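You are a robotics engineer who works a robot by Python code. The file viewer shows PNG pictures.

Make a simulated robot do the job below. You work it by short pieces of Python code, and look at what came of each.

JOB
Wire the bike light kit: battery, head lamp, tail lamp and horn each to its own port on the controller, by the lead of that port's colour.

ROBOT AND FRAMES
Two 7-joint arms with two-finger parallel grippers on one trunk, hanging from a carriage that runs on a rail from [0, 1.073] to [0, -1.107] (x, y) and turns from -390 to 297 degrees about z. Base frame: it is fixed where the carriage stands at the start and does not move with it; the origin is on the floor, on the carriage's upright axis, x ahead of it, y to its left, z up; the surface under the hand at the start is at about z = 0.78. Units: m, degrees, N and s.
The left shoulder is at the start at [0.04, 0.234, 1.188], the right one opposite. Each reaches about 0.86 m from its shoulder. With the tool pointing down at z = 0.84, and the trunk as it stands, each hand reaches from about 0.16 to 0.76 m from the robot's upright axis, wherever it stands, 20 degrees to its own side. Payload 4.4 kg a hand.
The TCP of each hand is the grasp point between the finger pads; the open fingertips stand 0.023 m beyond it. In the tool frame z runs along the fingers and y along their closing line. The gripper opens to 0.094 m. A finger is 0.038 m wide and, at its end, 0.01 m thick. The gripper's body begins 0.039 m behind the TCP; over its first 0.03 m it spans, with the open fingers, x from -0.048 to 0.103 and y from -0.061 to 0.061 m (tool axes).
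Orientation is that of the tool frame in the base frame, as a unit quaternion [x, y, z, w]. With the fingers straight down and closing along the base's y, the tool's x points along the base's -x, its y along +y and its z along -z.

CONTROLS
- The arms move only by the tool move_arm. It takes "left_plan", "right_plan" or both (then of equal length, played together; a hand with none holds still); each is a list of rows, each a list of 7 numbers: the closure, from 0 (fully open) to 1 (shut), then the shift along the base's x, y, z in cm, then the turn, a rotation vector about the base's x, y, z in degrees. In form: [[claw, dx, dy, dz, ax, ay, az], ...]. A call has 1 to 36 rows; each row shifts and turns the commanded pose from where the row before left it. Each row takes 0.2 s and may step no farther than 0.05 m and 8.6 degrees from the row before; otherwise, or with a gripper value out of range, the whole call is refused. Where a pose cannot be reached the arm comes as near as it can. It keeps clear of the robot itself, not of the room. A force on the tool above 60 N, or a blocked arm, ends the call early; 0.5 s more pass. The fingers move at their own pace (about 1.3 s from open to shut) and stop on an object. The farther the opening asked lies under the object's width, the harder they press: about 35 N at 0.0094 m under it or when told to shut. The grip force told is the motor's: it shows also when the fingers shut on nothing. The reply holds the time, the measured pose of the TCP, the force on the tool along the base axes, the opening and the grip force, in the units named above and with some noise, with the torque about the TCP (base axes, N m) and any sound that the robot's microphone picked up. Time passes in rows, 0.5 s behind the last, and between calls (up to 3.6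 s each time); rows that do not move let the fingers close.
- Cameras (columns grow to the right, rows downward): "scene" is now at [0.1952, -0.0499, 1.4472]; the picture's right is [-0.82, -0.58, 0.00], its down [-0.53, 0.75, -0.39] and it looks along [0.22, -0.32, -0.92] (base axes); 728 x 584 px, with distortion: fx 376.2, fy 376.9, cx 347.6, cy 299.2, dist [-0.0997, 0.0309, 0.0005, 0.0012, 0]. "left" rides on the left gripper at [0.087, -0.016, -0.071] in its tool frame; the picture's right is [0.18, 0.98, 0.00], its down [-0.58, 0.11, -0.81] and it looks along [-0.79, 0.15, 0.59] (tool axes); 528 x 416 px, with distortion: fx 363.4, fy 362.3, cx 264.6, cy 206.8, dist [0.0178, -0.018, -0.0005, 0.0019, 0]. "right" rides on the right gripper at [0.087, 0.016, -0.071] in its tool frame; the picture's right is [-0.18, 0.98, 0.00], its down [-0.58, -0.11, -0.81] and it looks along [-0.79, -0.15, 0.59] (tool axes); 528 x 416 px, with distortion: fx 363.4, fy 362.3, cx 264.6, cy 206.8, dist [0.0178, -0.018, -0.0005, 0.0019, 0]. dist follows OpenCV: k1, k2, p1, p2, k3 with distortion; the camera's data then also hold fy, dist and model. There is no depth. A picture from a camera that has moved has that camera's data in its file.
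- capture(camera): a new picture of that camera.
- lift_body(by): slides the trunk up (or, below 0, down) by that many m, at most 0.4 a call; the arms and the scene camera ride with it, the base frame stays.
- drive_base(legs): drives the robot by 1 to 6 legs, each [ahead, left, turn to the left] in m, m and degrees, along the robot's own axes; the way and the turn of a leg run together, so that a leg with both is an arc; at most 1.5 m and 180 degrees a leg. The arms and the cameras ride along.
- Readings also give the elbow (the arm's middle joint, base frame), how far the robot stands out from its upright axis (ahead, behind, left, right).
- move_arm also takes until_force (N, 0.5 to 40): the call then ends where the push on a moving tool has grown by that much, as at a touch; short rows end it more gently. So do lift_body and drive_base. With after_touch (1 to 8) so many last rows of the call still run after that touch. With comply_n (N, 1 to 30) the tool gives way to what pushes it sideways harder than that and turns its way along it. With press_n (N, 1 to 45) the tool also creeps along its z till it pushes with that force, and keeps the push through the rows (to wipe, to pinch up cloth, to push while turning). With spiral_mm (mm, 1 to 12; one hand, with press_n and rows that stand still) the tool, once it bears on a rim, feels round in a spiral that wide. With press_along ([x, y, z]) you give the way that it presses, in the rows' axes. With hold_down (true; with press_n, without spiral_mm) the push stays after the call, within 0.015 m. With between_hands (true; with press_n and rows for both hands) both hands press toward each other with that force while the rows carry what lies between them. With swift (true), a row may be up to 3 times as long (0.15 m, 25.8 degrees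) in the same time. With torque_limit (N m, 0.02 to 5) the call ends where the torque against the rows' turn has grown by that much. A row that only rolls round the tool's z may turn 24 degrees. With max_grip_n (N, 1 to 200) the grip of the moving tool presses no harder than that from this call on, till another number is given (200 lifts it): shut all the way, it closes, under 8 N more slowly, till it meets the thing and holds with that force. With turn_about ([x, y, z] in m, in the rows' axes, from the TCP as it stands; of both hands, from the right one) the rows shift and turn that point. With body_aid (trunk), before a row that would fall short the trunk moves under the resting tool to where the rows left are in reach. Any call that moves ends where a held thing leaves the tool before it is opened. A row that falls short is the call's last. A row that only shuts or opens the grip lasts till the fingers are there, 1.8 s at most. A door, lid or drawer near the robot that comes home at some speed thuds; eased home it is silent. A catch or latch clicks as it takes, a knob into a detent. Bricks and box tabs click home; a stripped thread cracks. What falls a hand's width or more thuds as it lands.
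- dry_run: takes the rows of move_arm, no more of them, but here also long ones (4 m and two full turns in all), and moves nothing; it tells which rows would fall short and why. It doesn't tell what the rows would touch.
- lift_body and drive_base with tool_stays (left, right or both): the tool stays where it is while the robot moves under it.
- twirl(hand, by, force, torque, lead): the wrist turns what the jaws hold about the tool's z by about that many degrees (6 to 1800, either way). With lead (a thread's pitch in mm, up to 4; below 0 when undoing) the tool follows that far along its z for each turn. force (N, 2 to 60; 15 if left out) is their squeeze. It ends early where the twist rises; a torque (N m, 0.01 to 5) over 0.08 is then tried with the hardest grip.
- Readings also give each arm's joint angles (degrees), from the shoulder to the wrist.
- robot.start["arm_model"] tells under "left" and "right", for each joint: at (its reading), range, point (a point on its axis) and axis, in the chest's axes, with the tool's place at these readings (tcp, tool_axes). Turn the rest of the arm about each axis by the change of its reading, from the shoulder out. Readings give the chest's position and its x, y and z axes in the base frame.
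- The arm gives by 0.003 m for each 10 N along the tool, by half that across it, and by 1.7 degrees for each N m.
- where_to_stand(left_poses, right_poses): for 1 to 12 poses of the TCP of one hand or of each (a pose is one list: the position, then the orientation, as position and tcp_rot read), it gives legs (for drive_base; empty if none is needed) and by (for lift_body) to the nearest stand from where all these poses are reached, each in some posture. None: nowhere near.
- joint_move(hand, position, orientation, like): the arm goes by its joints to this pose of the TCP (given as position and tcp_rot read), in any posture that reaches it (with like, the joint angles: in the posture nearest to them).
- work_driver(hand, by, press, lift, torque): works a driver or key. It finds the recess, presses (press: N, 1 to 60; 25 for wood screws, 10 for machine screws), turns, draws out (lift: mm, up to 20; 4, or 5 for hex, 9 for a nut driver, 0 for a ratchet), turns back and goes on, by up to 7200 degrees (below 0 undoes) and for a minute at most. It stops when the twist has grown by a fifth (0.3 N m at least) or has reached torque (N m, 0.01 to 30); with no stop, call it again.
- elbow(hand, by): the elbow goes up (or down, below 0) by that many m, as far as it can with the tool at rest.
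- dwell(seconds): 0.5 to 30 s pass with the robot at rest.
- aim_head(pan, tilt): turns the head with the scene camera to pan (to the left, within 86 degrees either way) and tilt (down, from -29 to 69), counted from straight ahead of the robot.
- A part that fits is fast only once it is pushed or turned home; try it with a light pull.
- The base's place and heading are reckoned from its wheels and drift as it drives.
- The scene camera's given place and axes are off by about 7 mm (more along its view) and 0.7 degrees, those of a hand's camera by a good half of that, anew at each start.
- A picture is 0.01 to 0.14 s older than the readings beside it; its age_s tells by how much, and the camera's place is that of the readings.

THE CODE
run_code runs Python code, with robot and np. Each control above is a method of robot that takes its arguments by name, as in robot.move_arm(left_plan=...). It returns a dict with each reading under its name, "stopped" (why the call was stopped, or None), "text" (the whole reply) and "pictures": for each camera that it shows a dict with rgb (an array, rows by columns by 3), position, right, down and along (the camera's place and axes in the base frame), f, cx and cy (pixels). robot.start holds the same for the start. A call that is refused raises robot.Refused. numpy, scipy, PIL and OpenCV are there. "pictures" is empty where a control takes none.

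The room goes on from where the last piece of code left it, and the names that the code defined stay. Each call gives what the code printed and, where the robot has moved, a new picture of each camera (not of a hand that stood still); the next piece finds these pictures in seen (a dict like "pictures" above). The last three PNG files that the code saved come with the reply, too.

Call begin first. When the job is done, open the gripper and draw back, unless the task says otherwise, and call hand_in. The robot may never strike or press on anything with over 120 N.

Request:
begin()

```text
The code runs in /workdir/runs/start0.
time_s: 0.0
left_position: [0.4452, -0.0551, 1.0963]
left_tcp_rot: [-0.001, 1.0, 0.0, 0.0]
left_ft_force: [-0.2, 0.3, -0.2]
left_torque: [-0.02, 0.03, 0.0]
left_width: 0.094
left_grasp_force: 0.1
left_joint angles: [78.2, 5.3, -64.9, 99.1, 81.2, -115.2, 89.2]
left_elbow: [0.4119, 0.2411, 1.1241]
right_position: [0.4085, -0.4234, 1.1411]
right_tcp_rot: [-0.001, 1.0, -0.001, 0.0]
right_ft_force: [0.3, -0.3, -0.2]
right_torque: [-0.02, 0.04, -0.01]
right_width: 0.0939
right_grasp_force: 0.2
right_joint angles: [68.2, 74.0, -43.9, 115.2, 95.4, -115.2, 39.9]
right_elbow: [0.1647, -0.5879, 1.1646]
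trunk travel left (down, up): [-0.325, 0.445]
robot x, y, heading: [-0.0043, -0.0001, 0.1]
stands out: [0.5, 0.094, 0.309, 0.666]
chest position: [0.0002, 0.0003, 1.1876]
chest axes: [[1.0, 0.0, 0.0], [0.0, 1.0, 0.0], [0.0, 0.0, 1.0]]
head pan, tilt: [-54.8, 67.2]
at 0 s; pictures: scene, right, left
```

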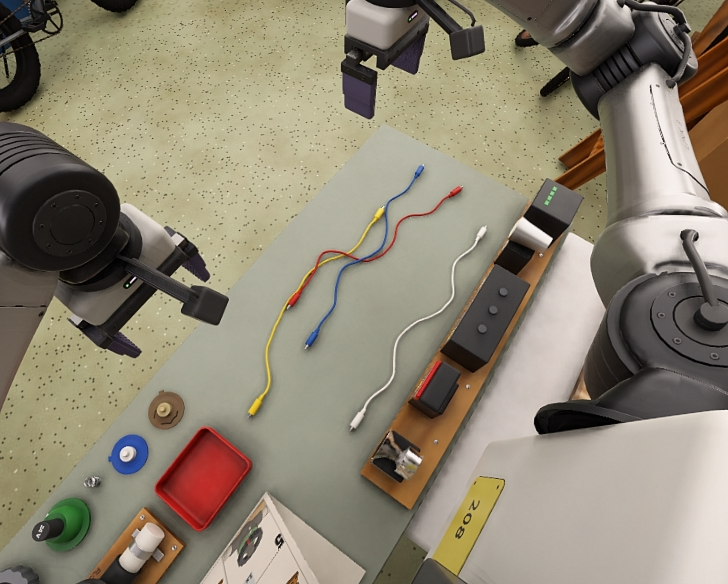

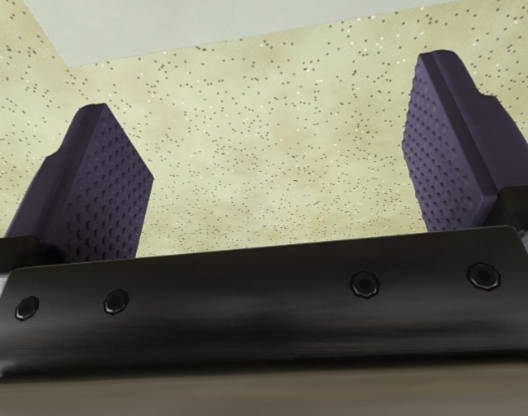

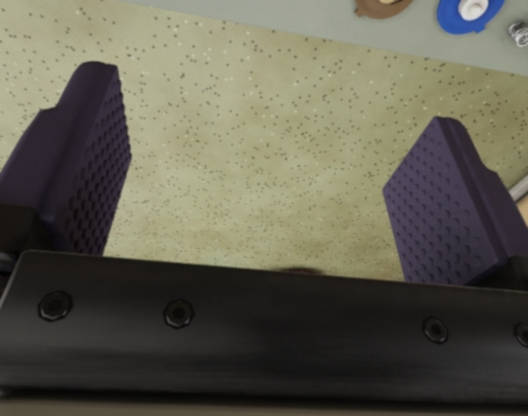

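```python
import cv2, numpy as np
from PIL import Image
from scipy.spatial.transform import Rotation as Rot
print(robot.start.keys())
for k,v in robot.start['pictures'].items():
    print(k,{a:(b if a!='rgb' else b.shape) for a,b in v.items()})
print(robot.start['arm_model'])
def KD(p):
    K=np.array([[p['f'],0,p['cx']],[0,p.get('fy',p['f']),p['cy']],[0,0,1.]])
    return K,np.array(p.get('dist',[0]*5),float)
def ray(p,u,v):
    K,D=KD(p)
    x,y=cv2.undistortPointsIter(np.array([[[u,v]]],float),K,D,None,None,(3,50,1e-9))[0,0]
    d=x*np.array(p['right'])+y*np.array(p['down'])+np.array(p['along'])
    return np.array(p['position']),d/np.linalg.norm(d)
def onz(p,u,v,z):
    o,d=ray(p,u,v); return o+d*(z-o[2])/d[2]
def proj(p,P):
    K,D=KD(p); P=np.atleast_2d(P)-np.array(p['position'])
    c=np.stack([P@np.array(p['right']),P@np.array(p['down']),P@np.array(p['along'])],1)
    return cv2.projectPoints(c,np.zeros(3),np.zeros(3),K,D)[0][:,0]
def crop(p,x0,y0,x1,y1,s=3,name='c.png'):
    im=Image.fromarray(p['rgb'] if isinstance(p,dict) else p).crop((x0,y0,x1,y1)).resize((int((x1-x0)*s),int((y1-y0)*s)),Image.BICUBIC); im.save(name)
S0=robot.start['pictures']['scene']
crop(S0,230,140,600,520,3,'c.png')
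for n,(u,v) in dict(blue1=(419,172),blue2=(311,340),red1=(456,191),red2=(294,300),y1=(379,213),y2=(256,406),w1=(482,233),w2=(357,419),corner=(385,125),b1=(361,473),b2=(411,509),b3=(531,204),tc=(594,243)).items():
    print(n,onz(S0,u,v,0.785).round(3))
```

```text
dict_keys(['stopped', 'text', 'time_s', 'left_position', 'left_tcp_rot', 'left_ft_force', 'left_torque', 'left_width', 'left_grasp_force', 'left_joint angles', 'left_elbow', 'right_position', 'right_tcp_rot', 'right_ft_force', 'right_torque', 'right_width', 'right_grasp_force', 'right_joint angles', 'right_elbow', 'trunk travel left (down, up)', 'robot x, y, heading', 'stands out', 'chest position', 'chest axes', 'head pan, tilt', 'pictures', 'arm_model'])
scene {'position': array([ 0.1952, -0.0499,  1.4472]), 'right': array([-0.8172, -0.5763,  0.    ]), 'down': array([-0.5313,  0.7534, -0.3873]), 'along': array([ 0.2232, -0.3165, -0.9219]), 'f': 376.2, 'cx': 347.6, 'cy': 299.2, 'fy': 376.9, 'dist': array([-0.0997,  0.0309,  0.0005,  0.0012,  0.    ]), 'model': 'radial', 'age_s': 0.046, 'rgb': (584, 728, 3)}
right {'position': array([ 0.3224, -0.4059,  1.2146]), 'right': array([ 0.1819,  0.9833, -0.001 ]), 'down': array([ 0.5817, -0.1069,  0.8064]), 'along': array([ 0.7928, -0.1472, -0.5915]), 'f': 363.4, 'cx': 264.6, 'cy': 206.8, 'fy': 362.3, 'dist': array([ 0.0178, -0.018 , -0.0005,  0.0019,  0.    ]), 'model': 'radial', 'age_s': 0.019, 'rgb': (416, 528, 3)}
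left {'position': array([ 0.3571, -0.0727,  1.1662]), 'right': array([-1.852e-01,  9.827e-01,  3.000e-04]), 'down': array([0.5824, 0.1095, 0.8055]), 'along': array([ 0.7916,  0.1493, -0.5926]), 'f': 363.4, 'cx': 264.6, 'cy': 206.8, 'fy': 362.3, 'dist': array([ 0.0178, -0.018 , -0.0005,  0.0019,  0.    ]), 'model': 'radial', 'age_s': 0.026, 'rgb': (416, 528, 3)}
{'left': {'at': [78.18, 5.32, -64.91, 99.11, 81.21, -115.17, 89.21], 'range': [[-66.0, 170.0], [-23.0, 147.0], [-147.0, 147.0], [2.0, 144.0], [-164.0, 164.0], [-115.0, 115.0], [-172.0, 172.0]], 'point': [[0.04, 0.1614, 0.0], [0.04, 0.2344, 0.0], [0.1495, 0.2448, -0.0229], [0.4103, 0.2409, -0.0639], [0.4425, 0.145, -0.0239], [0.4453, -0.0553, 0.0702], [0.4453, -0.0553, 0.0152]], 'axis': [[0.0, -1.0, 0.0], [0.2048, 0.0, 0.9788], [-0.9746, -0.0927, 0.2039], [-0.147, -0.4223, -0.8945], [-0.0126, 0.905, -0.4252], [-0.9999, -0.0139, 0.0], [0.0, -0.0001, 1.0]], 'slides': [False, False, False, False, False, False, False], 'tcp': [0.4453, -0.0553, -0.0918], 'tool_axes': [[-1.0, -0.0001, 0.0], [-0.0001, 1.0, 0.0001], [0.0, 0.0001, -1.0]]}, 'right': {'at': [68.24, 74.01, -43.95, 115.15, 95.43, -115.17, 39.89], 'range': [[-66.0, 170.0], [-23.0, 147.0], [-147.0, 147.0], [2.0, 144.0], [-164.0, 164.0], [-115.0, 115.0], [-172.0, 172.0]], 'point': [[0.04, -0.1614, 0.0], [0.04, -0.2343, 0.0], [0.0687, -0.3424, -0.0115], [0.1635, -0.5884, -0.025], [0.2548, -0.5525, 0.0219], [0.4084, -0.4237, 0.1159], [0.4084, -0.4238, 0.0609]], 'axis': [[0.0, -1.0, 0.0], [-0.3707, 0.0, -0.9287], [0.2558, -0.9613, -0.1021], [-0.3855, -0.1983, 0.9011], [0.6938, 0.5816, 0.4248], [0.6421, -0.7666, 0.001], [0.0002, -0.0011, -1.0]], 'slides': [False, False, False, False, False, False, False], 'tcp': [0.4084, -0.4239, -0.0461], 'tool_axes': [[-1.0, -0.0009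, -0.0002], [-0.0009, 1.0, -0.0011], [0.0002, -0.0011, -1.0]]}}
blue1 [ 0.403 -0.625  0.785]
blue2 [ 0.364 -0.173  0.785]
red1 [ 0.309 -0.627  0.785]
red2 [ 0.438 -0.217  0.785]
y1 [ 0.415 -0.478  0.785]
y2 [ 0.37  -0.023  0.785]
w1 [ 0.212 -0.562  0.785]
w2 [ 0.216 -0.106  0.785]
corner [ 0.546 -0.705  0.785]
b1 [ 0.161 -0.04   0.785]
b2 [ 0.066 -0.041  0.785]
b3 [ 0.156 -0.696  0.785]
tc [ 0.002 -0.685  0.785]
at 0 s; pictures: c.png
```

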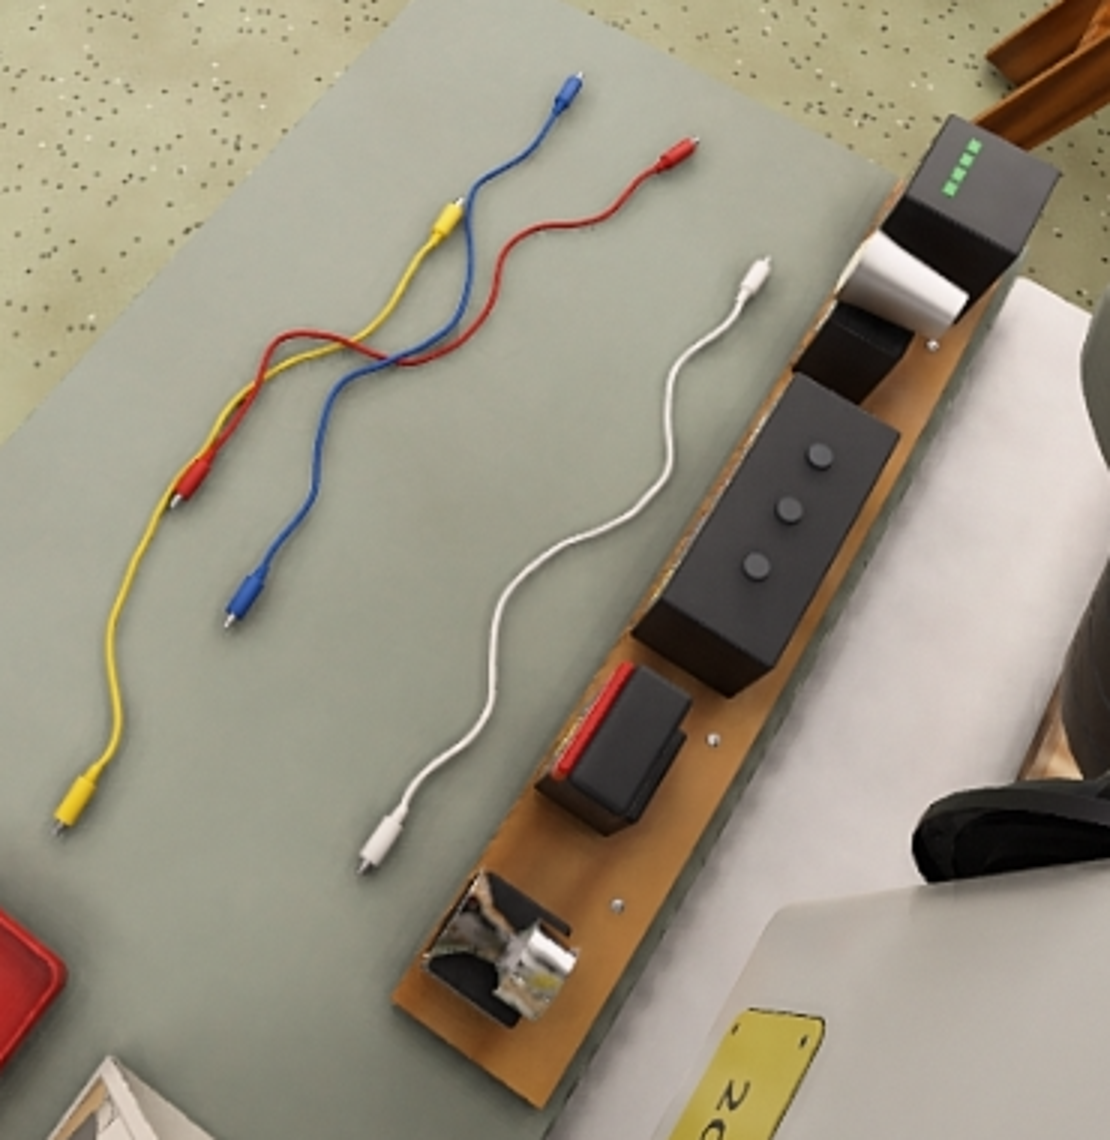

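```python
ims=[]
views={}
for pan,tilt in [(-86,45),(-20,60),(30,60),(86,50)]:
    r=robot.aim_head(pan=pan,tilt=tilt)
    p=r['pictures'].get('scene') or robot.capture(camera='scene')['pictures']['scene']
    views[(pan,tilt)]=p
    ims.append(p['rgb']); print(p['position'])
Image.fromarray(np.vstack([np.hstack(ims[:2]),np.hstack(ims[2:])])).save('a.png')
print(r['text'])
```

```text
[ 0.1663 -0.0868  1.4762]
[ 0.2265 -0.0244  1.4555]
[0.2214 0.0354 1.4555]
[0.166  0.082  1.4688]
time_s: 6.4
left_position: [0.4452, -0.0551, 1.0963]
left_tcp_rot: [-0.001, 1.0, 0.0, 0.0]
left_ft_force: [-0.5, -0.1, 0.0]
left_torque: [0.06, -0.01, -0.02]
left_width: 0.094
left_grasp_force: 0.0
left_joint angles: [78.2, 5.3, -64.9, 99.1, 81.2, -115.2, 89.2]
left_elbow: [0.4119, 0.2411, 1.1241]
right_position: [0.4085, -0.4234, 1.1411]
right_tcp_rot: [-0.001, 1.0, -0.001, 0.0]
right_ft_force: [0.5, -0.7, 0.4]
right_torque: [0.0, 0.01, -0.01]
right_width: 0.0939
right_grasp_force: 0.1
right_joint angles: [68.2, 74.0, -43.9, 115.2, 95.4, -115.2, 39.9]
right_elbow: [0.1647, -0.5879, 1.1646]
trunk travel left (down, up): [-0.325, 0.445]
robot x, y, heading: [-0.0043, -0.0001, 0.1]
stands out: [0.5, 0.094, 0.309, 0.666]
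chest position: [0.0002, 0.0003, 1.1876]
chest axes: [[1.0, 0.0, 0.0], [0.0, 1.0, 0.0], [0.0, 0.0, 1.0]]
head pan, tilt: [85.8, 50.0]
at 6 s; pictures: scene, a.png
```

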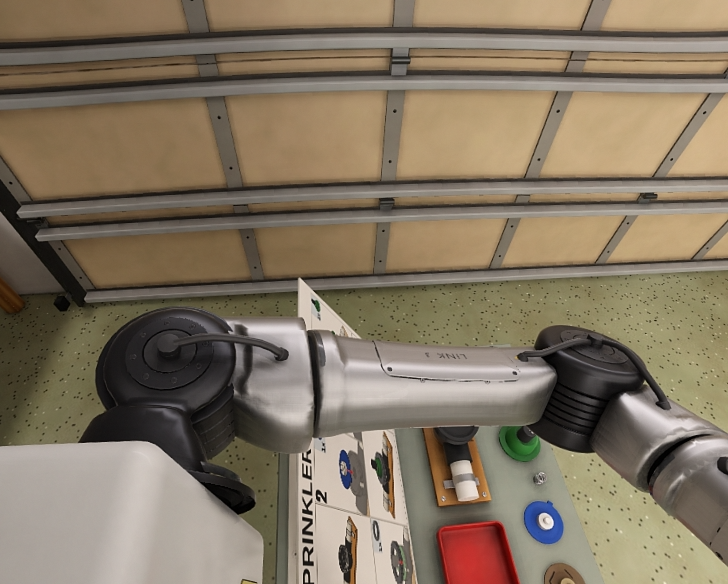

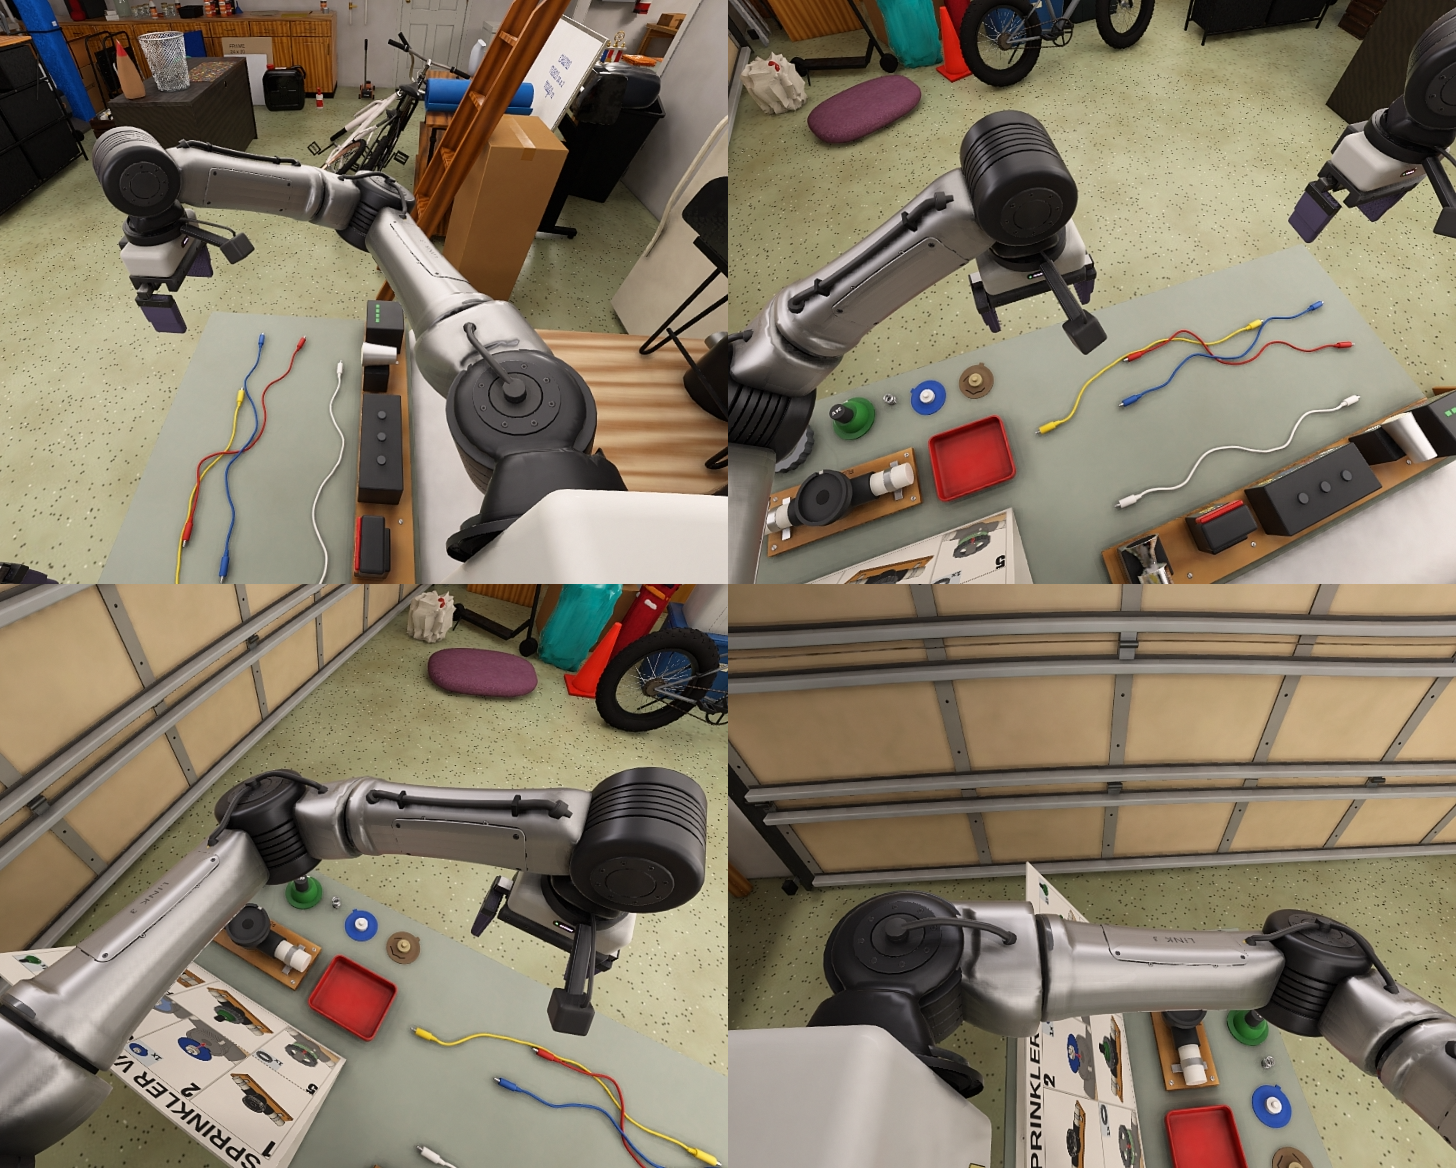

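```python
from scipy.optimize import least_squares
AM=robot.start['arm_model']
def fk(hand,q,chest=None):
    m=AM[hand]; R=np.eye(3); t=np.zeros(3); pts=[]
    for i in range(7):
        a=np.array(m['axis'][i]); a=a/np.linalg.norm(a); p=np.array(m['point'][i])
        pts.append(R@p+t)
        Ri=Rot.from_rotvec(a*np.radians(q[i]-m['at'][i])).as_matrix()
        t=t+R@(p-Ri@p); R=R@Ri
    P=R@np.array(m['tcp'])+t; Rt=R@np.array(m['tool_axes']).T
    pts=np.array(pts)
    if chest is not None:
        c,C=chest; return C@P+c,C@Rt,pts@C.T+c
    return P,Rt,pts
def mkchest(y,head,z): return np.array([0,y,z]),Rot.from_euler('z',head,degrees=True).as_matrix()
def ik(hand,P,R,chest,q0=None,n=12,seed=0):
    rg=np.array(AM[hand]['range']); rs=np.random.RandomState(seed); out=[]
    mid=rg.mean(1); half=(rg[:,1]-rg[:,0])/2
    def f(q,w):
        p,r,_=fk(hand,q,chest)
        return np.r_[(p-P)*100,Rot.from_matrix(r@R.T).as_rotvec()*20,w*((q-mid)/half)**5]
    for k in range(n):
        s=np.clip(q0,rg[:,0]+1,rg[:,1]-1) if (k==0 and q0 is not None) else rs.uniform(rg[:,0]*.8,rg[:,1]*.8)
        s=np.clip(s,rg[:,0]+1,rg[:,1]-1)
        o=least_squares(f,s,args=(0.1,),bounds=(rg[:,0],rg[:,1]),x_scale=57,max_nfev=60)
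        if np.linalg.norm(o.fun[:6])<0.1:
            marg=np.min(np.minimum(o.x-rg[:,0],rg[:,1]-o.x))
            if not any(np.abs(o.x-x[1]).max()<10 for x in out): out.append((marg,o.x,fk(hand,o.x,chest)[2][3]))
    return sorted(out,key=lambda x:-x[0])
def toolR(zdir,xhint):
    z=np.array(zdir,float); z/=np.linalg.norm(z); x=np.array(xhint,float); x-=z*(x@z); x/=np.linalg.norm(x)
    return np.stack([x,np.cross(z,x),z],1)
import time
t=time.time()
ch=mkchest(0,0,1.188)
for hand in ['left','right']:
  for nm,P,R in [('back',[0.33,-0.3,0.95],toolR([0,0,-1],[1,0,0])),('back20',[0.36,-0.3,0.92],toolR([-0.3,0,-1],[1,0,0])),('tilt45',[0.19,-0.3,0.82],toolR([-1,0,-1],[0,0,1]))]:
    o=ik(hand,np.array(P),R,ch,AM[hand]['at'],n=8)
    print(hand,nm)
    for m,q,e in o: print('  ',round(m),q.round(),e.round(2))
print(time.time()-t)
```

```text
left back
left back20
left tilt45
right back
   5 [  46.   71.  -57.  139.   74.  -94. -116.] [ 0.16 -0.58  1.1 ]
   5 [  64.   73.  -77.  139. -104.   88.   66.] [ 0.17 -0.58  1.13]
   5 [  80.   73.  -95.  139.   77.  -83. -113.] [ 0.18 -0.58  1.16]
   5 [  80.   73.  -95.  139. -103.   83.   67.] [ 0.18 -0.58  1.16]
right back20
   21 [  82.   65. -101.  123.   91.  -85. -122.] [ 0.23 -0.56  1.16]
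   21 [ 65.  65. -81. 123. -92.  93.  58.] [ 0.21 -0.56  1.11]
   21 [  82.   65. -101.  123.  -89.   85.   58.] [ 0.23 -0.56  1.16]
right tilt45
   17 [  56.   66. -102.  127.   93.  -86.   60.] [ 0.18 -0.57  1.08]
   17 [  56.   66. -102.  127.  -87.   86. -120.] [ 0.18 -0.57  1.08]
4.869162559509277
at 6 s; pictures: none, as the robot has not moved
```

```python
ST=dict(robot.start)
def upd(r):
    for k,v in r.items():
        if k not in('pictures',): ST[k]=v
    return r
def pose(h): return np.array(ST[h+'_position'],float),Rot.from_quat(ST[h+'_tcp_rot']).as_matrix()
CL={'left':0.,'right':0.}
def rows_to(h,P,R=None,step=0.04,astep=7.5,claw=None,frm=None,nmin=1):
    p0,R0=frm if frm is not None else pose(h)
    if R is None: R=R0
    d=np.array(P)-p0; rv=Rot.from_matrix(R@R0.T).as_rotvec(degrees=True)
    n=int(max(nmin,np.ceil(np.linalg.norm(d)/step),np.ceil(np.linalg.norm(rv)/astep)))
    c=CL[h] if claw is None else claw
    return [[c,*(d*100/n),*(rv/n)] for _ in range(n)]
def mv(h,rows,**kw):
    r=None
    for i in range(0,len(rows),36):
        rr=[[float(x) for x in a] for a in rows[i:i+36]]
        r=upd(robot.move_arm(**{h+'_plan':rr},**kw)); CL[h]=rr[-1][0]
        if r['stopped']: print('STOPPED',r['stopped']); break
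    return r
def goto(h,P,R=None,step=0.04,astep=7.5,claw=None,**kw):
    r=mv(h,rows_to(h,P,R,step,astep,claw),**kw)
    p,Rn=pose(h); e=np.linalg.norm(p-P)
    ea=0 if R is None else np.degrees(Rot.from_matrix(R@Rn.T).magnitude())
    if e>0.003 or ea>1.5: print('goto err',round(e,4),round(ea,1), [l for l in r['text'].split('\n') if ':' not in l or 'short' in l])
    return r
def st(h):
    print(h,'pos',np.round(ST[h+'_position'],4),'F',ST[h+'_ft_force'],'T',ST[h+'_torque'],'w',ST[h+'_width'],'g',ST[h+'_grasp_force'],'q',ST[h+'_joint angles'],'elb',ST[h+'_elbow'])
def cap(c):
    r=robot.capture(camera=c); return r['pictures'][c]
upd(robot.aim_head(pan=-60,tilt=67))
rows=[[0,0,0,0,0,0,7.5]]*24
print(robot.dry_run(right_plan=rows)['text'])
```

```text
every row is in reach
at 9 s; pictures: scene
```

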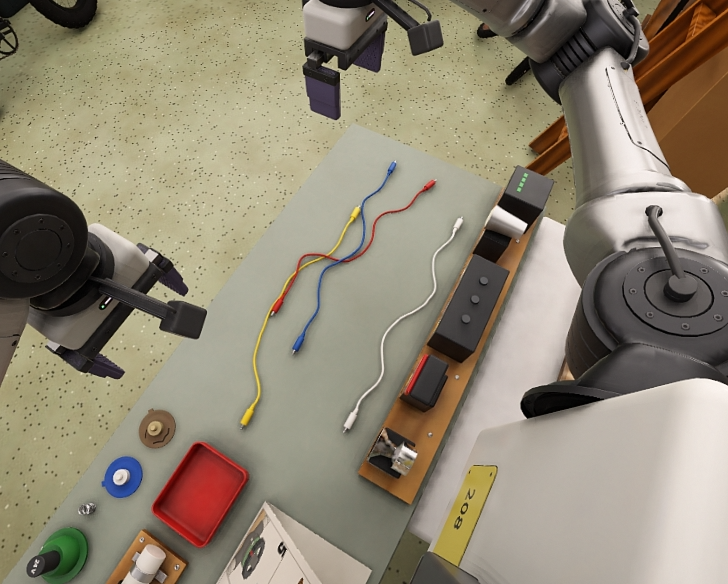

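```python
mv('right',[[0,0,0,-0.3,0,0,7.5]]*24); st('right')
goto('right',np.array([0.36,-0.38,0.95]),toolR([-0.3,0,-1],[1,0,0])); st('right')
V1=cap('right'); crop(V1,0,0,528,416,2,'a.png')
```

```text
right pos [ 0.4078 -0.4238  1.0691] F [1.1, 0.2, -0.9] T [0.0, 0.01, -0.05] w 0.0939 g 0.0 q [57.4, 77.3, -46.1, 118.1, 89.6, -103.6, -142.0] elb [0.1396, -0.5938, 1.1559]
goto err 0.0038 0.4 []
right pos [ 0.3624 -0.3812  0.9527] F [0.1, -0.5, -0.1] T [0.04, 0.0, 0.0] w 0.0939 g 0.0 q [46.7, 72.2, -54.5, 120.0, 88.1, -102.9, -135.0] elb [0.1541, -0.5828, 1.1123]
at 15 s; pictures: scene, right, a.png
```

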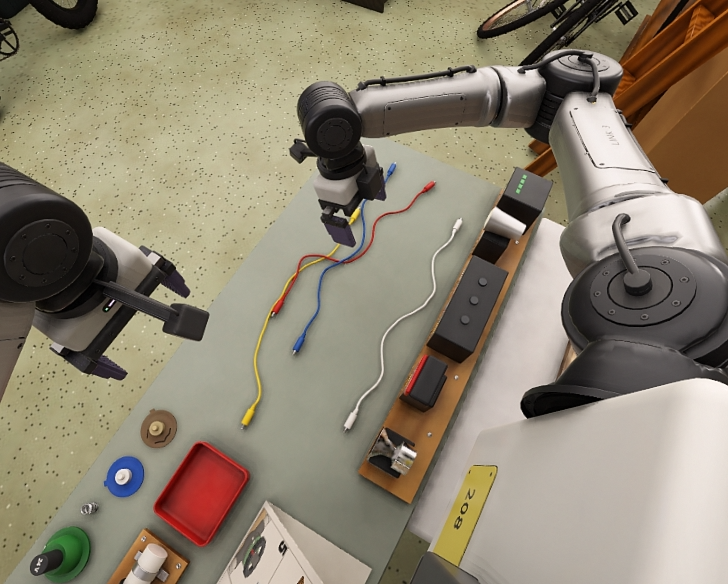

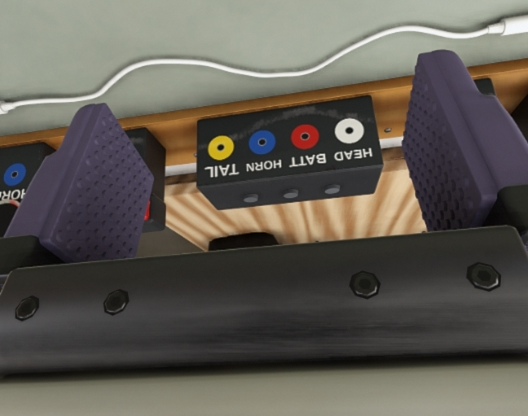

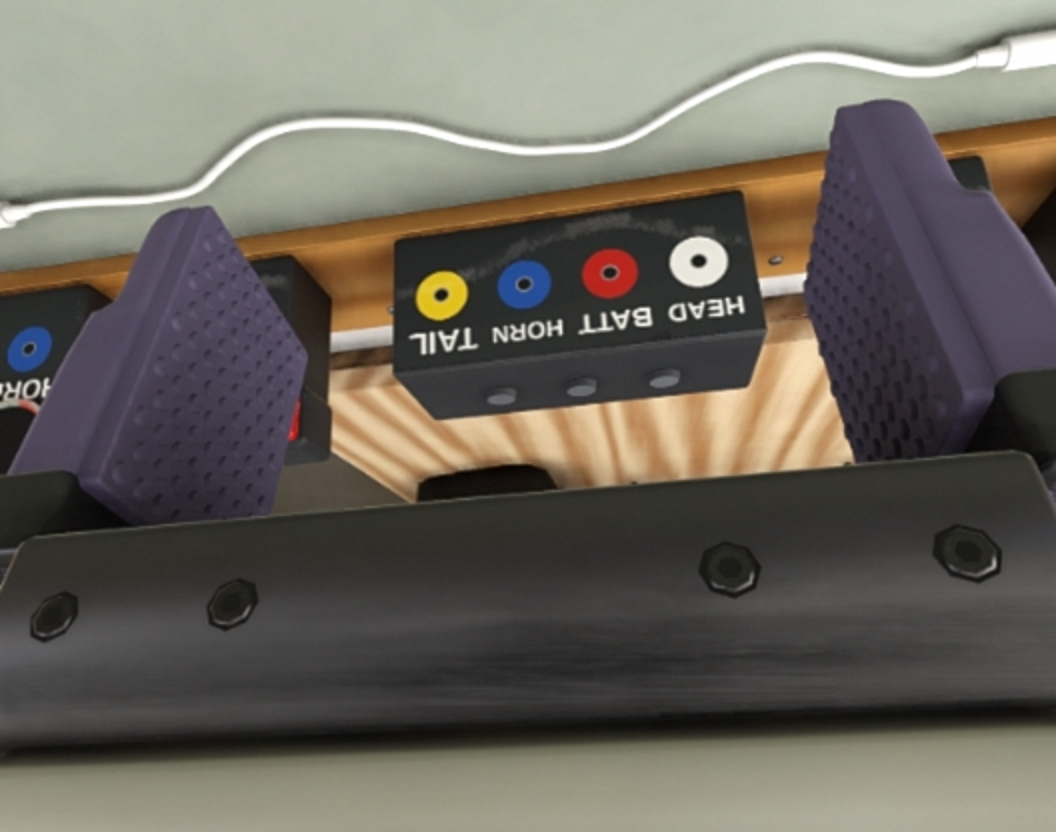

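```python
v=views[(30,60)]; c0=onz(v,347,474,0.78); print('card corner',c0,onz(S0,268,492,0.78))
def onplane(p,u,v,ax,val):
    o,d=ray(p,u,v); return o+d*(val-o[ax])/d[ax]
print(onplane(v,270,583,1,c0[1]),onplane(S0,392,583,1,c0[1]))
v2=views[(86,50)]
print(onz(v2,358,337,0.78),onz(v2,418,583,0.78))
for z in (0.95,1.0,1.05,1.1): print(z,onz(v2,299,278,z).round(3),onz(v2,289,583,z).round(3))
SV=[]
def snap(h,store=SV):
    r=upd(robot.dwell(seconds=0.5)); p=cap(h); p=dict(p); p['tcp']=pose(h); p['hand']=h; store.append(p); return p
Rv=toolR([-0.3,0,-1],[1,0,0])
snap('right')
for P in ([0.31,-0.38,0.91],[0.31,-0.5,0.91],[0.31,-0.6,0.91],[0.36,-0.58,0.95]):
    goto('right',np.array(P),Rv); snap('right'); st('right')
def tile(ps,name='a.png',s=1.5,cols=2,flip=True):
    ims=[cv2.resize((p['rgb'] if isinstance(p,dict) else p),None,fx=s,fy=s,interpolation=cv2.INTER_CUBIC) for p in ps]
    while len(ims)%cols: ims.append(np.zeros_like(ims[0]))
    Image.fromarray(np.vstack([np.hstack(ims[i:i+cols]) for i in range(0,len(ims),cols)])).save(name)
tile(SV[1:5])
```

```text
card corner [0.26938845 0.0644366  0.78      ] [0.26736468 0.07227468 0.78      ]
[0.13959191 0.0644366  1.07416532] [0.03209593 0.0644366  0.77628929]
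[0.22278648 0.54759332 0.78      ] [0.27309091 0.0925306  0.78      ]
0.95 [0.109 0.574 0.95 ] [0.1   0.101 0.95 ]
1.0 [0.115 0.527 1.   ] [0.106 0.099 1.   ]
1.05 [0.12  0.479 1.05 ] [0.113 0.097 1.05 ]
1.1 [0.126 0.432 1.1  ] [0.119 0.095 1.1  ]
right pos [ 0.308  -0.379   0.9098] F [-0.7, -0.5, -0.2] T [-0.02, 0.0, -0.01] w 0.0939 g 0.1 q [38.4, 78.4, -57.2, 127.5, 83.7, -92.5, -133.2] elb [0.1151, -0.5959, 1.1253]
goto err 0.0036 0.5 []
right pos [ 0.3094 -0.4975  0.9101] F [0.2, -0.5, 0.1] T [0.0, -0.02, 0.0] w 0.0939 g 0.1 q [35.2, 89.5, -56.9, 114.9, 87.8, -85.7, -154.2] elb [0.0705, -0.6071, 1.179]
right pos [ 0.3097 -0.5985  0.9095] F [0.5, -0.2, -1.1] T [0.0, -0.01, 0.01] w 0.0939 g 0.0 q [33.5, 93.0, -57.2, 100.0, 90.4, -82.8, -172.4] elb [0.062, -0.6105, 1.1971]
right pos [ 0.3609 -0.5808  0.9512] F [-0.4, 1.2, 0.3] T [0.02, -0.01, -0.01] w 0.0939 g 0.0 q [39.3, 86.3, -50.4, 96.9, 88.9, -95.6, -170.3] elb [0.0825, -0.6057, 1.1699]
at 22 s; pictures: scene, right, a.png
```

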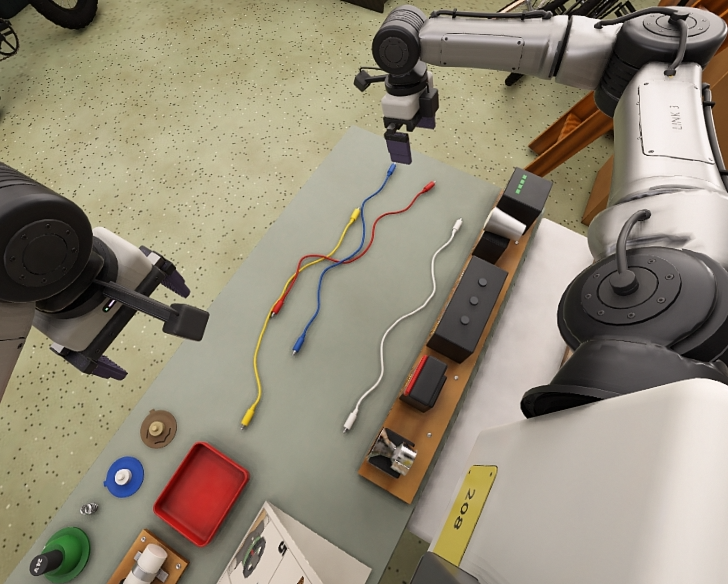

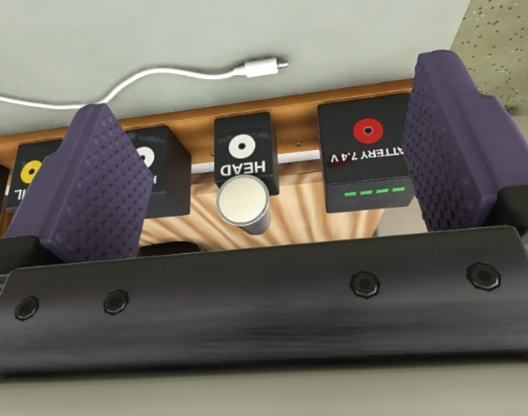

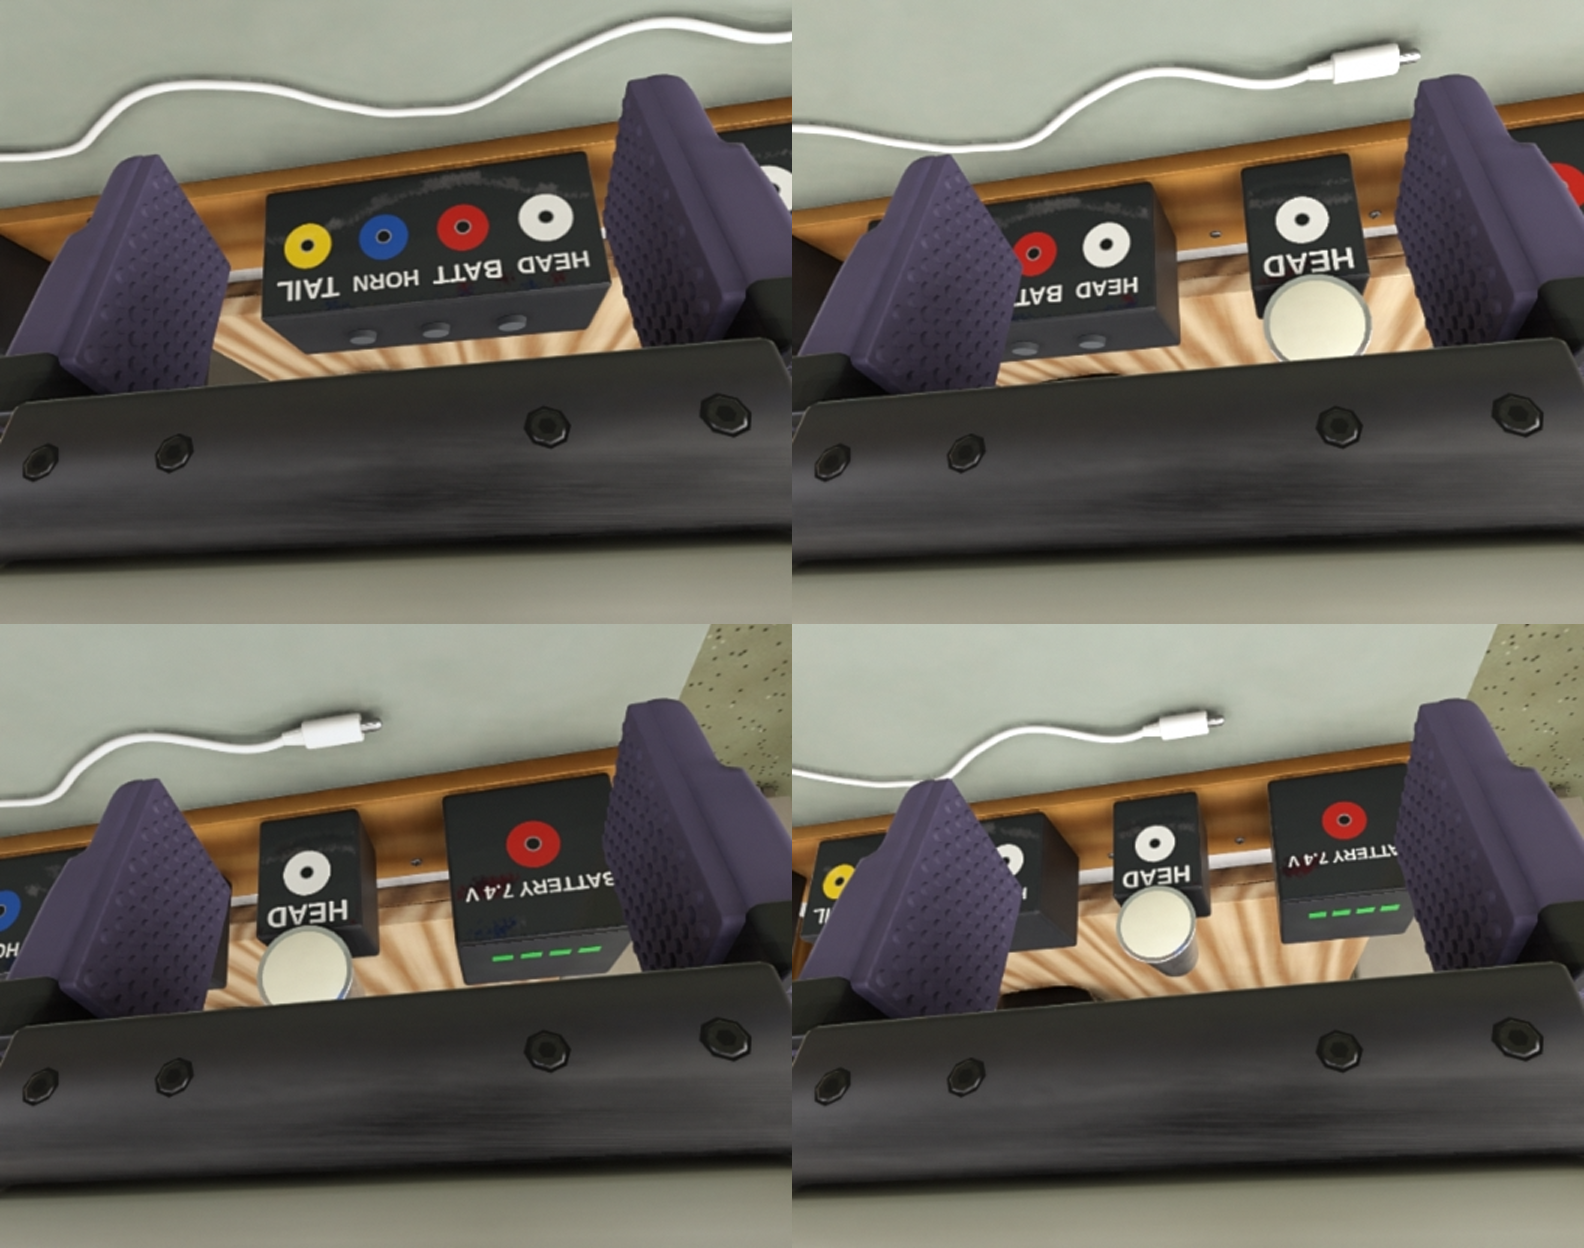

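```python
goto('left',np.array([0.58,0.17,1.15])); st('left')
for P in ([0.36,-0.22,0.95],[0.36,-0.12,0.95],[0.31,-0.12,0.91],[0.31,-0.22,0.91]):
    goto('right',np.array(P),Rv); snap('right'); st('right')
tile(SV[5:9])
```

```text
goto err 0.0047 0 []
left pos [0.581  0.1703 1.1546] F [0.6, -0.7, 0.2] T [0.01, -0.01, -0.01] w 0.094 g 0.1 q [97.1, 32.2, -80.6, 85.0, 95.1, -103.6, 53.9] elb [0.3677, 0.4068, 1.2374]
right pos [ 0.3611 -0.2212  0.9501] F [0.0, 0.8, -1.3] T [0.02, -0.01, 0.01] w 0.0939 g 0.0 q [60.4, 52.5, -70.5, 125.6, 89.0, -102.2, -108.4] elb [0.2654, -0.513, 1.0773]
goto err 0.0036 0.4 []
right pos [ 0.3593 -0.1206  0.9486] F [-0.9, -0.2, -0.1] T [-0.02, -0.01, 0.01] w 0.0939 g 0.1 q [65.0, 37.0, -77.0, 122.5, 88.7, -100.4, -95.5] elb [0.3302, -0.4373, 1.0644]
right pos [ 0.3098 -0.1191  0.9097] F [-0.5, 0.4, 0.5] T [0.02, 0.0, 0.02] w 0.0939 g 0.0 q [59.5, 38.4, -80.6, 129.0, 82.1, -97.2, -90.9] elb [0.3125, -0.44, 1.0393]
right pos [ 0.3096 -0.2196  0.911 ] F [0.1, 0.5, 0.6] T [0.0, 0.01, -0.03] w 0.0939 g 0.2 q [58.3, 55.9, -78.5, 132.8, 83.2, -94.8, -104.3] elb [0.245, -0.5268, 1.0746]
at 31 s; pictures: scene, right, left, a.png
```

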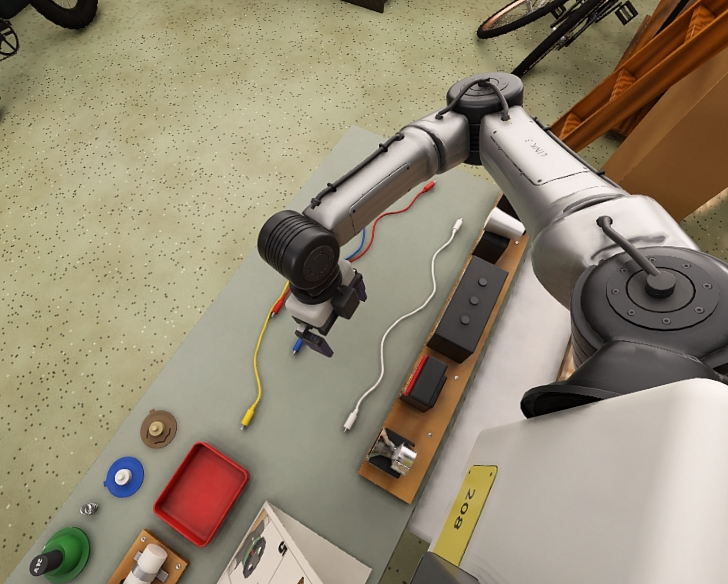

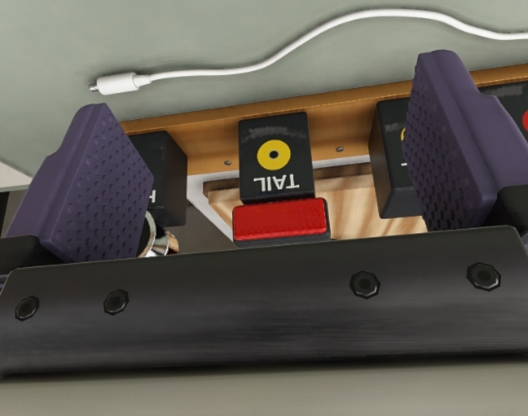

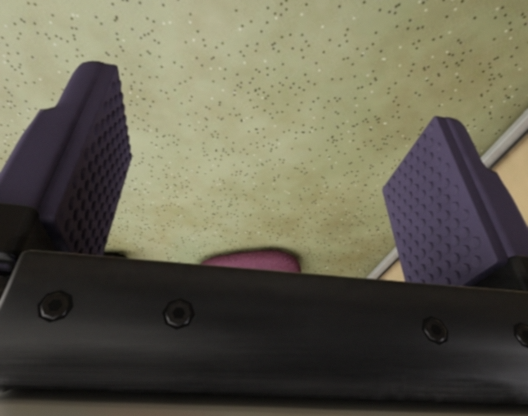

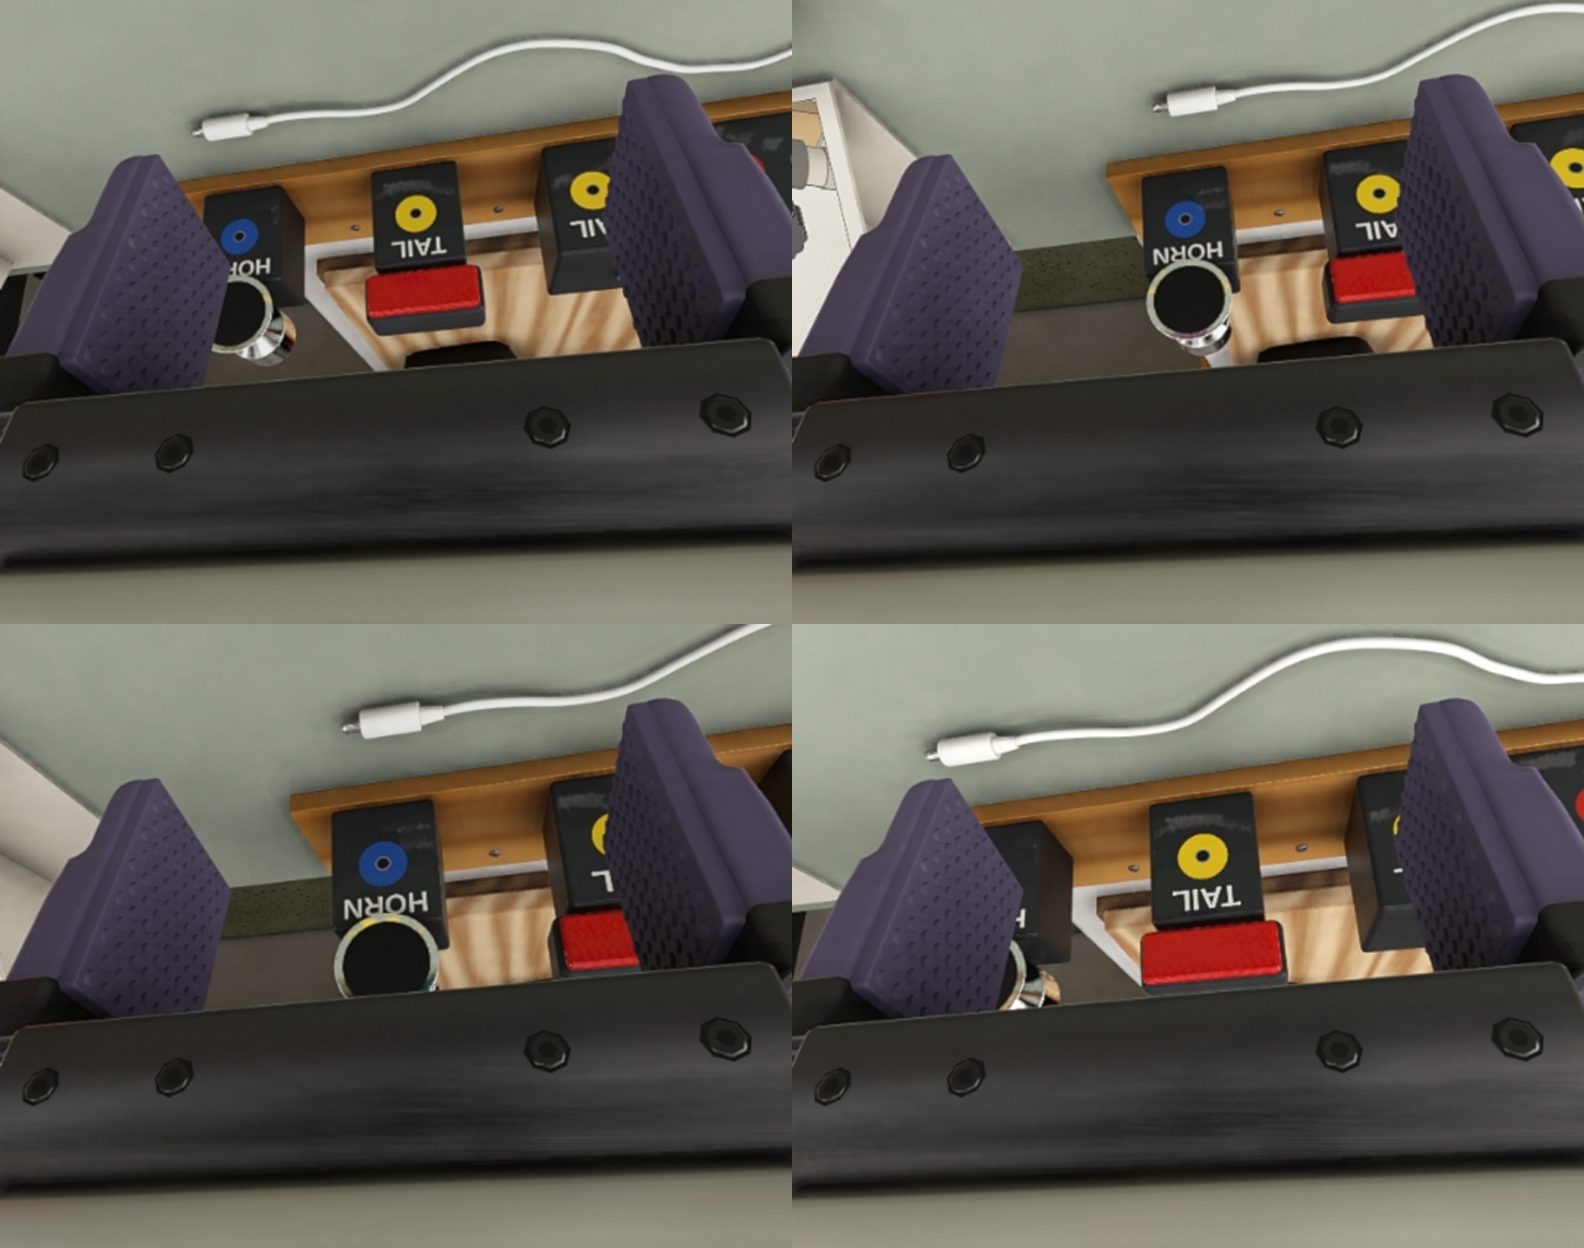

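```python
def hole(p,u,v,r=None,dbg=False):
    # centre of the coloured ring: ellipse fit to its outer edge
    im=p['rgb'].astype(np.float32); im=cv2.GaussianBlur(im,(0,0),0.6)
    from scipy.ndimage import map_coordinates
    val=im.max(2)
    c=np.array([u,v],float)
    for it in range(3):
        pts=[]
        for a in np.linspace(0,2*np.pi,48,endpoint=False):
            t=np.arange(0,(r or 26),0.25); x=c[0]+t*np.cos(a); y=c[1]+t*np.sin(a)
            s=map_coordinates(val,[y,x],order=1,mode='nearest')
            g=np.gradient(s); k0=int(len(t)*0.3); k=k0+np.argmin(g[k0:])
            if 0<k<len(t)-3 and g[k]<-2:
                w=np.clip(-g[k-3:k+4],0,None); tt=(w*t[k-3:k+4]).sum()/w.sum()
                pts.append(c+tt*np.array([np.cos(a),np.sin(a)]))
        pts=np.array(pts,np.float32)
        for j in range(3):
            (cx,cy),(A,B),an=cv2.fitEllipse(pts)
            th=np.radians(an); d=pts-[cx,cy]; e=np.hypot((d@[np.cos(th),np.sin(th)])/(A/2),(d@[-np.sin(th),np.cos(th)])/(B/2))-1
            keep=np.abs(e)<max(0.03,2*np.median(np.abs(e))); 
            if keep.sum()>10: pts=pts[keep]
        c=np.array([cx,cy])
    return c,(A,B),len(pts)
def tri(obs):
    A=np.zeros((3,3)); b=np.zeros(3)
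    for p,uv in obs:
        o,d=ray(p,*uv); M=np.eye(3)-np.outer(d,d); A+=M; b+=M@o
    X=np.linalg.solve(A,b)
    return X,np.array([proj(p,X)[0]-uv for p,uv in obs])
def T(k,x,y): # tile coords -> px
    return ((x%792)/1.5,(y%624)/1.5)
seeds={'cT':{0:(220,147),1:T(0,307,245),4:T(0,839,881),5:T(0,592,189)},
'cHo':{0:(262,142),1:T(0,383,236)},
'cB':{0:(305,136),1:T(0,462,226),2:T(0,1033,253)},
'cHe':{0:(349,130),1:T(0,545,216),2:T(0,1106,243)},
'dHe':{2:T(0,1301,219),3:T(0,306,872),4:T(0,1154,843)},
'dB':{3:T(0,532,843),4:T(0,1343,820)},
'dT':{5:T(0,415,213),6:T(0,1378,193),8:T(0,1202,855)},
'dHo':{0:(14,174),5:T(0,239,236),6:T(0,1185,218),7:T(0,382,863)}}
OBS={};PORT={}
for k,d in seeds.items():
    OBS[k]=[]
    for i,uv in d.items():
        c,ab,n=hole(SV[i],*uv,r=23); OBS[k].append((SV[i],c))
    X,e=tri(OBS[k]); PORT[k]=X; print(k,X.round(4),np.abs(e).max().round(2))
def tr(name,d):
    X,e=tri([(SV[i],np.array(T(0,*uv))) for i,uv in d.items()]); print(name,X.round(4),np.abs(e).max().round(1)); return X
tr('head lens',{2:(1316,324),3:(305,971),4:(1156,924)})
tr('horn bell',{6:(1189,300),7:(386,966)})
tr('tail top corner',{5:(367,308),6:(1332,292),8:(1143,973)})
tr('batt top corner',{3:(457,937),4:(1280,903)})
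tr('ctrl top corner',{1:(609,281),2:(1160,299)})
tr('w1 tip',{2:(1420,57),3:(382,725),4:(1223,720)})
tr('w1 front',{2:(1398,59),3:(361,727),4:(1207,722)})
tr('w1 rear',{2:(1333,69),3:(303,735),4:(1160,727)})
tr('w2 tip',{5:(193,131),6:(1154,107),7:(342,729),8:(926,756)})
tr('w2 front',{5:(204,130),6:(1167,104),7:(359,725),8:(940,753)})
tr('w2 rear',{5:(250,124),6:(1216,98),7:(421,716),8:(997,746)})
```

```text
cT [ 0.1718 -0.3094  0.8235] 3.67
cHo [ 0.2203 -0.3587  0.8523] 2.33
cB [ 0.1724 -0.3905  0.826 ] 2.3
cHe [ 0.1718 -0.4303  0.8261] 2.34
dHe [ 0.1711 -0.5306  0.8245] 2.49
dB [ 0.1999 -0.6413  0.8405] 1.09
dT [ 0.1659 -0.2054  0.8225] 1.26
dHo [ 0.1751 -0.0911  0.828 ] 3.68
head lens [ 0.1731 -0.5306  0.8792] 3.0
horn bell [ 0.1717 -0.0896  0.8793] 0.3
tail top corner [ 0.1602 -0.1712  0.8798] 1.3
batt top corner [ 0.1396 -0.6038  0.8587] 0.3
ctrl top corner [ 0.1627 -0.4562  0.8586] 3.1
w1 tip [ 0.2217 -0.5828  0.7837] 3.6
w1 front [ 0.2231 -0.5739  0.7842] 3.3
w1 rear [ 0.2244 -0.5477  0.7841] 3.8
w2 tip [ 0.2217 -0.0839  0.7806] 2.1
w2 front [ 0.2229 -0.0918  0.7814] 1.3
w2 rear [ 0.2204 -0.1191  0.7806] 1.3
at 31 s; pictures: none, as the robot has not moved
```

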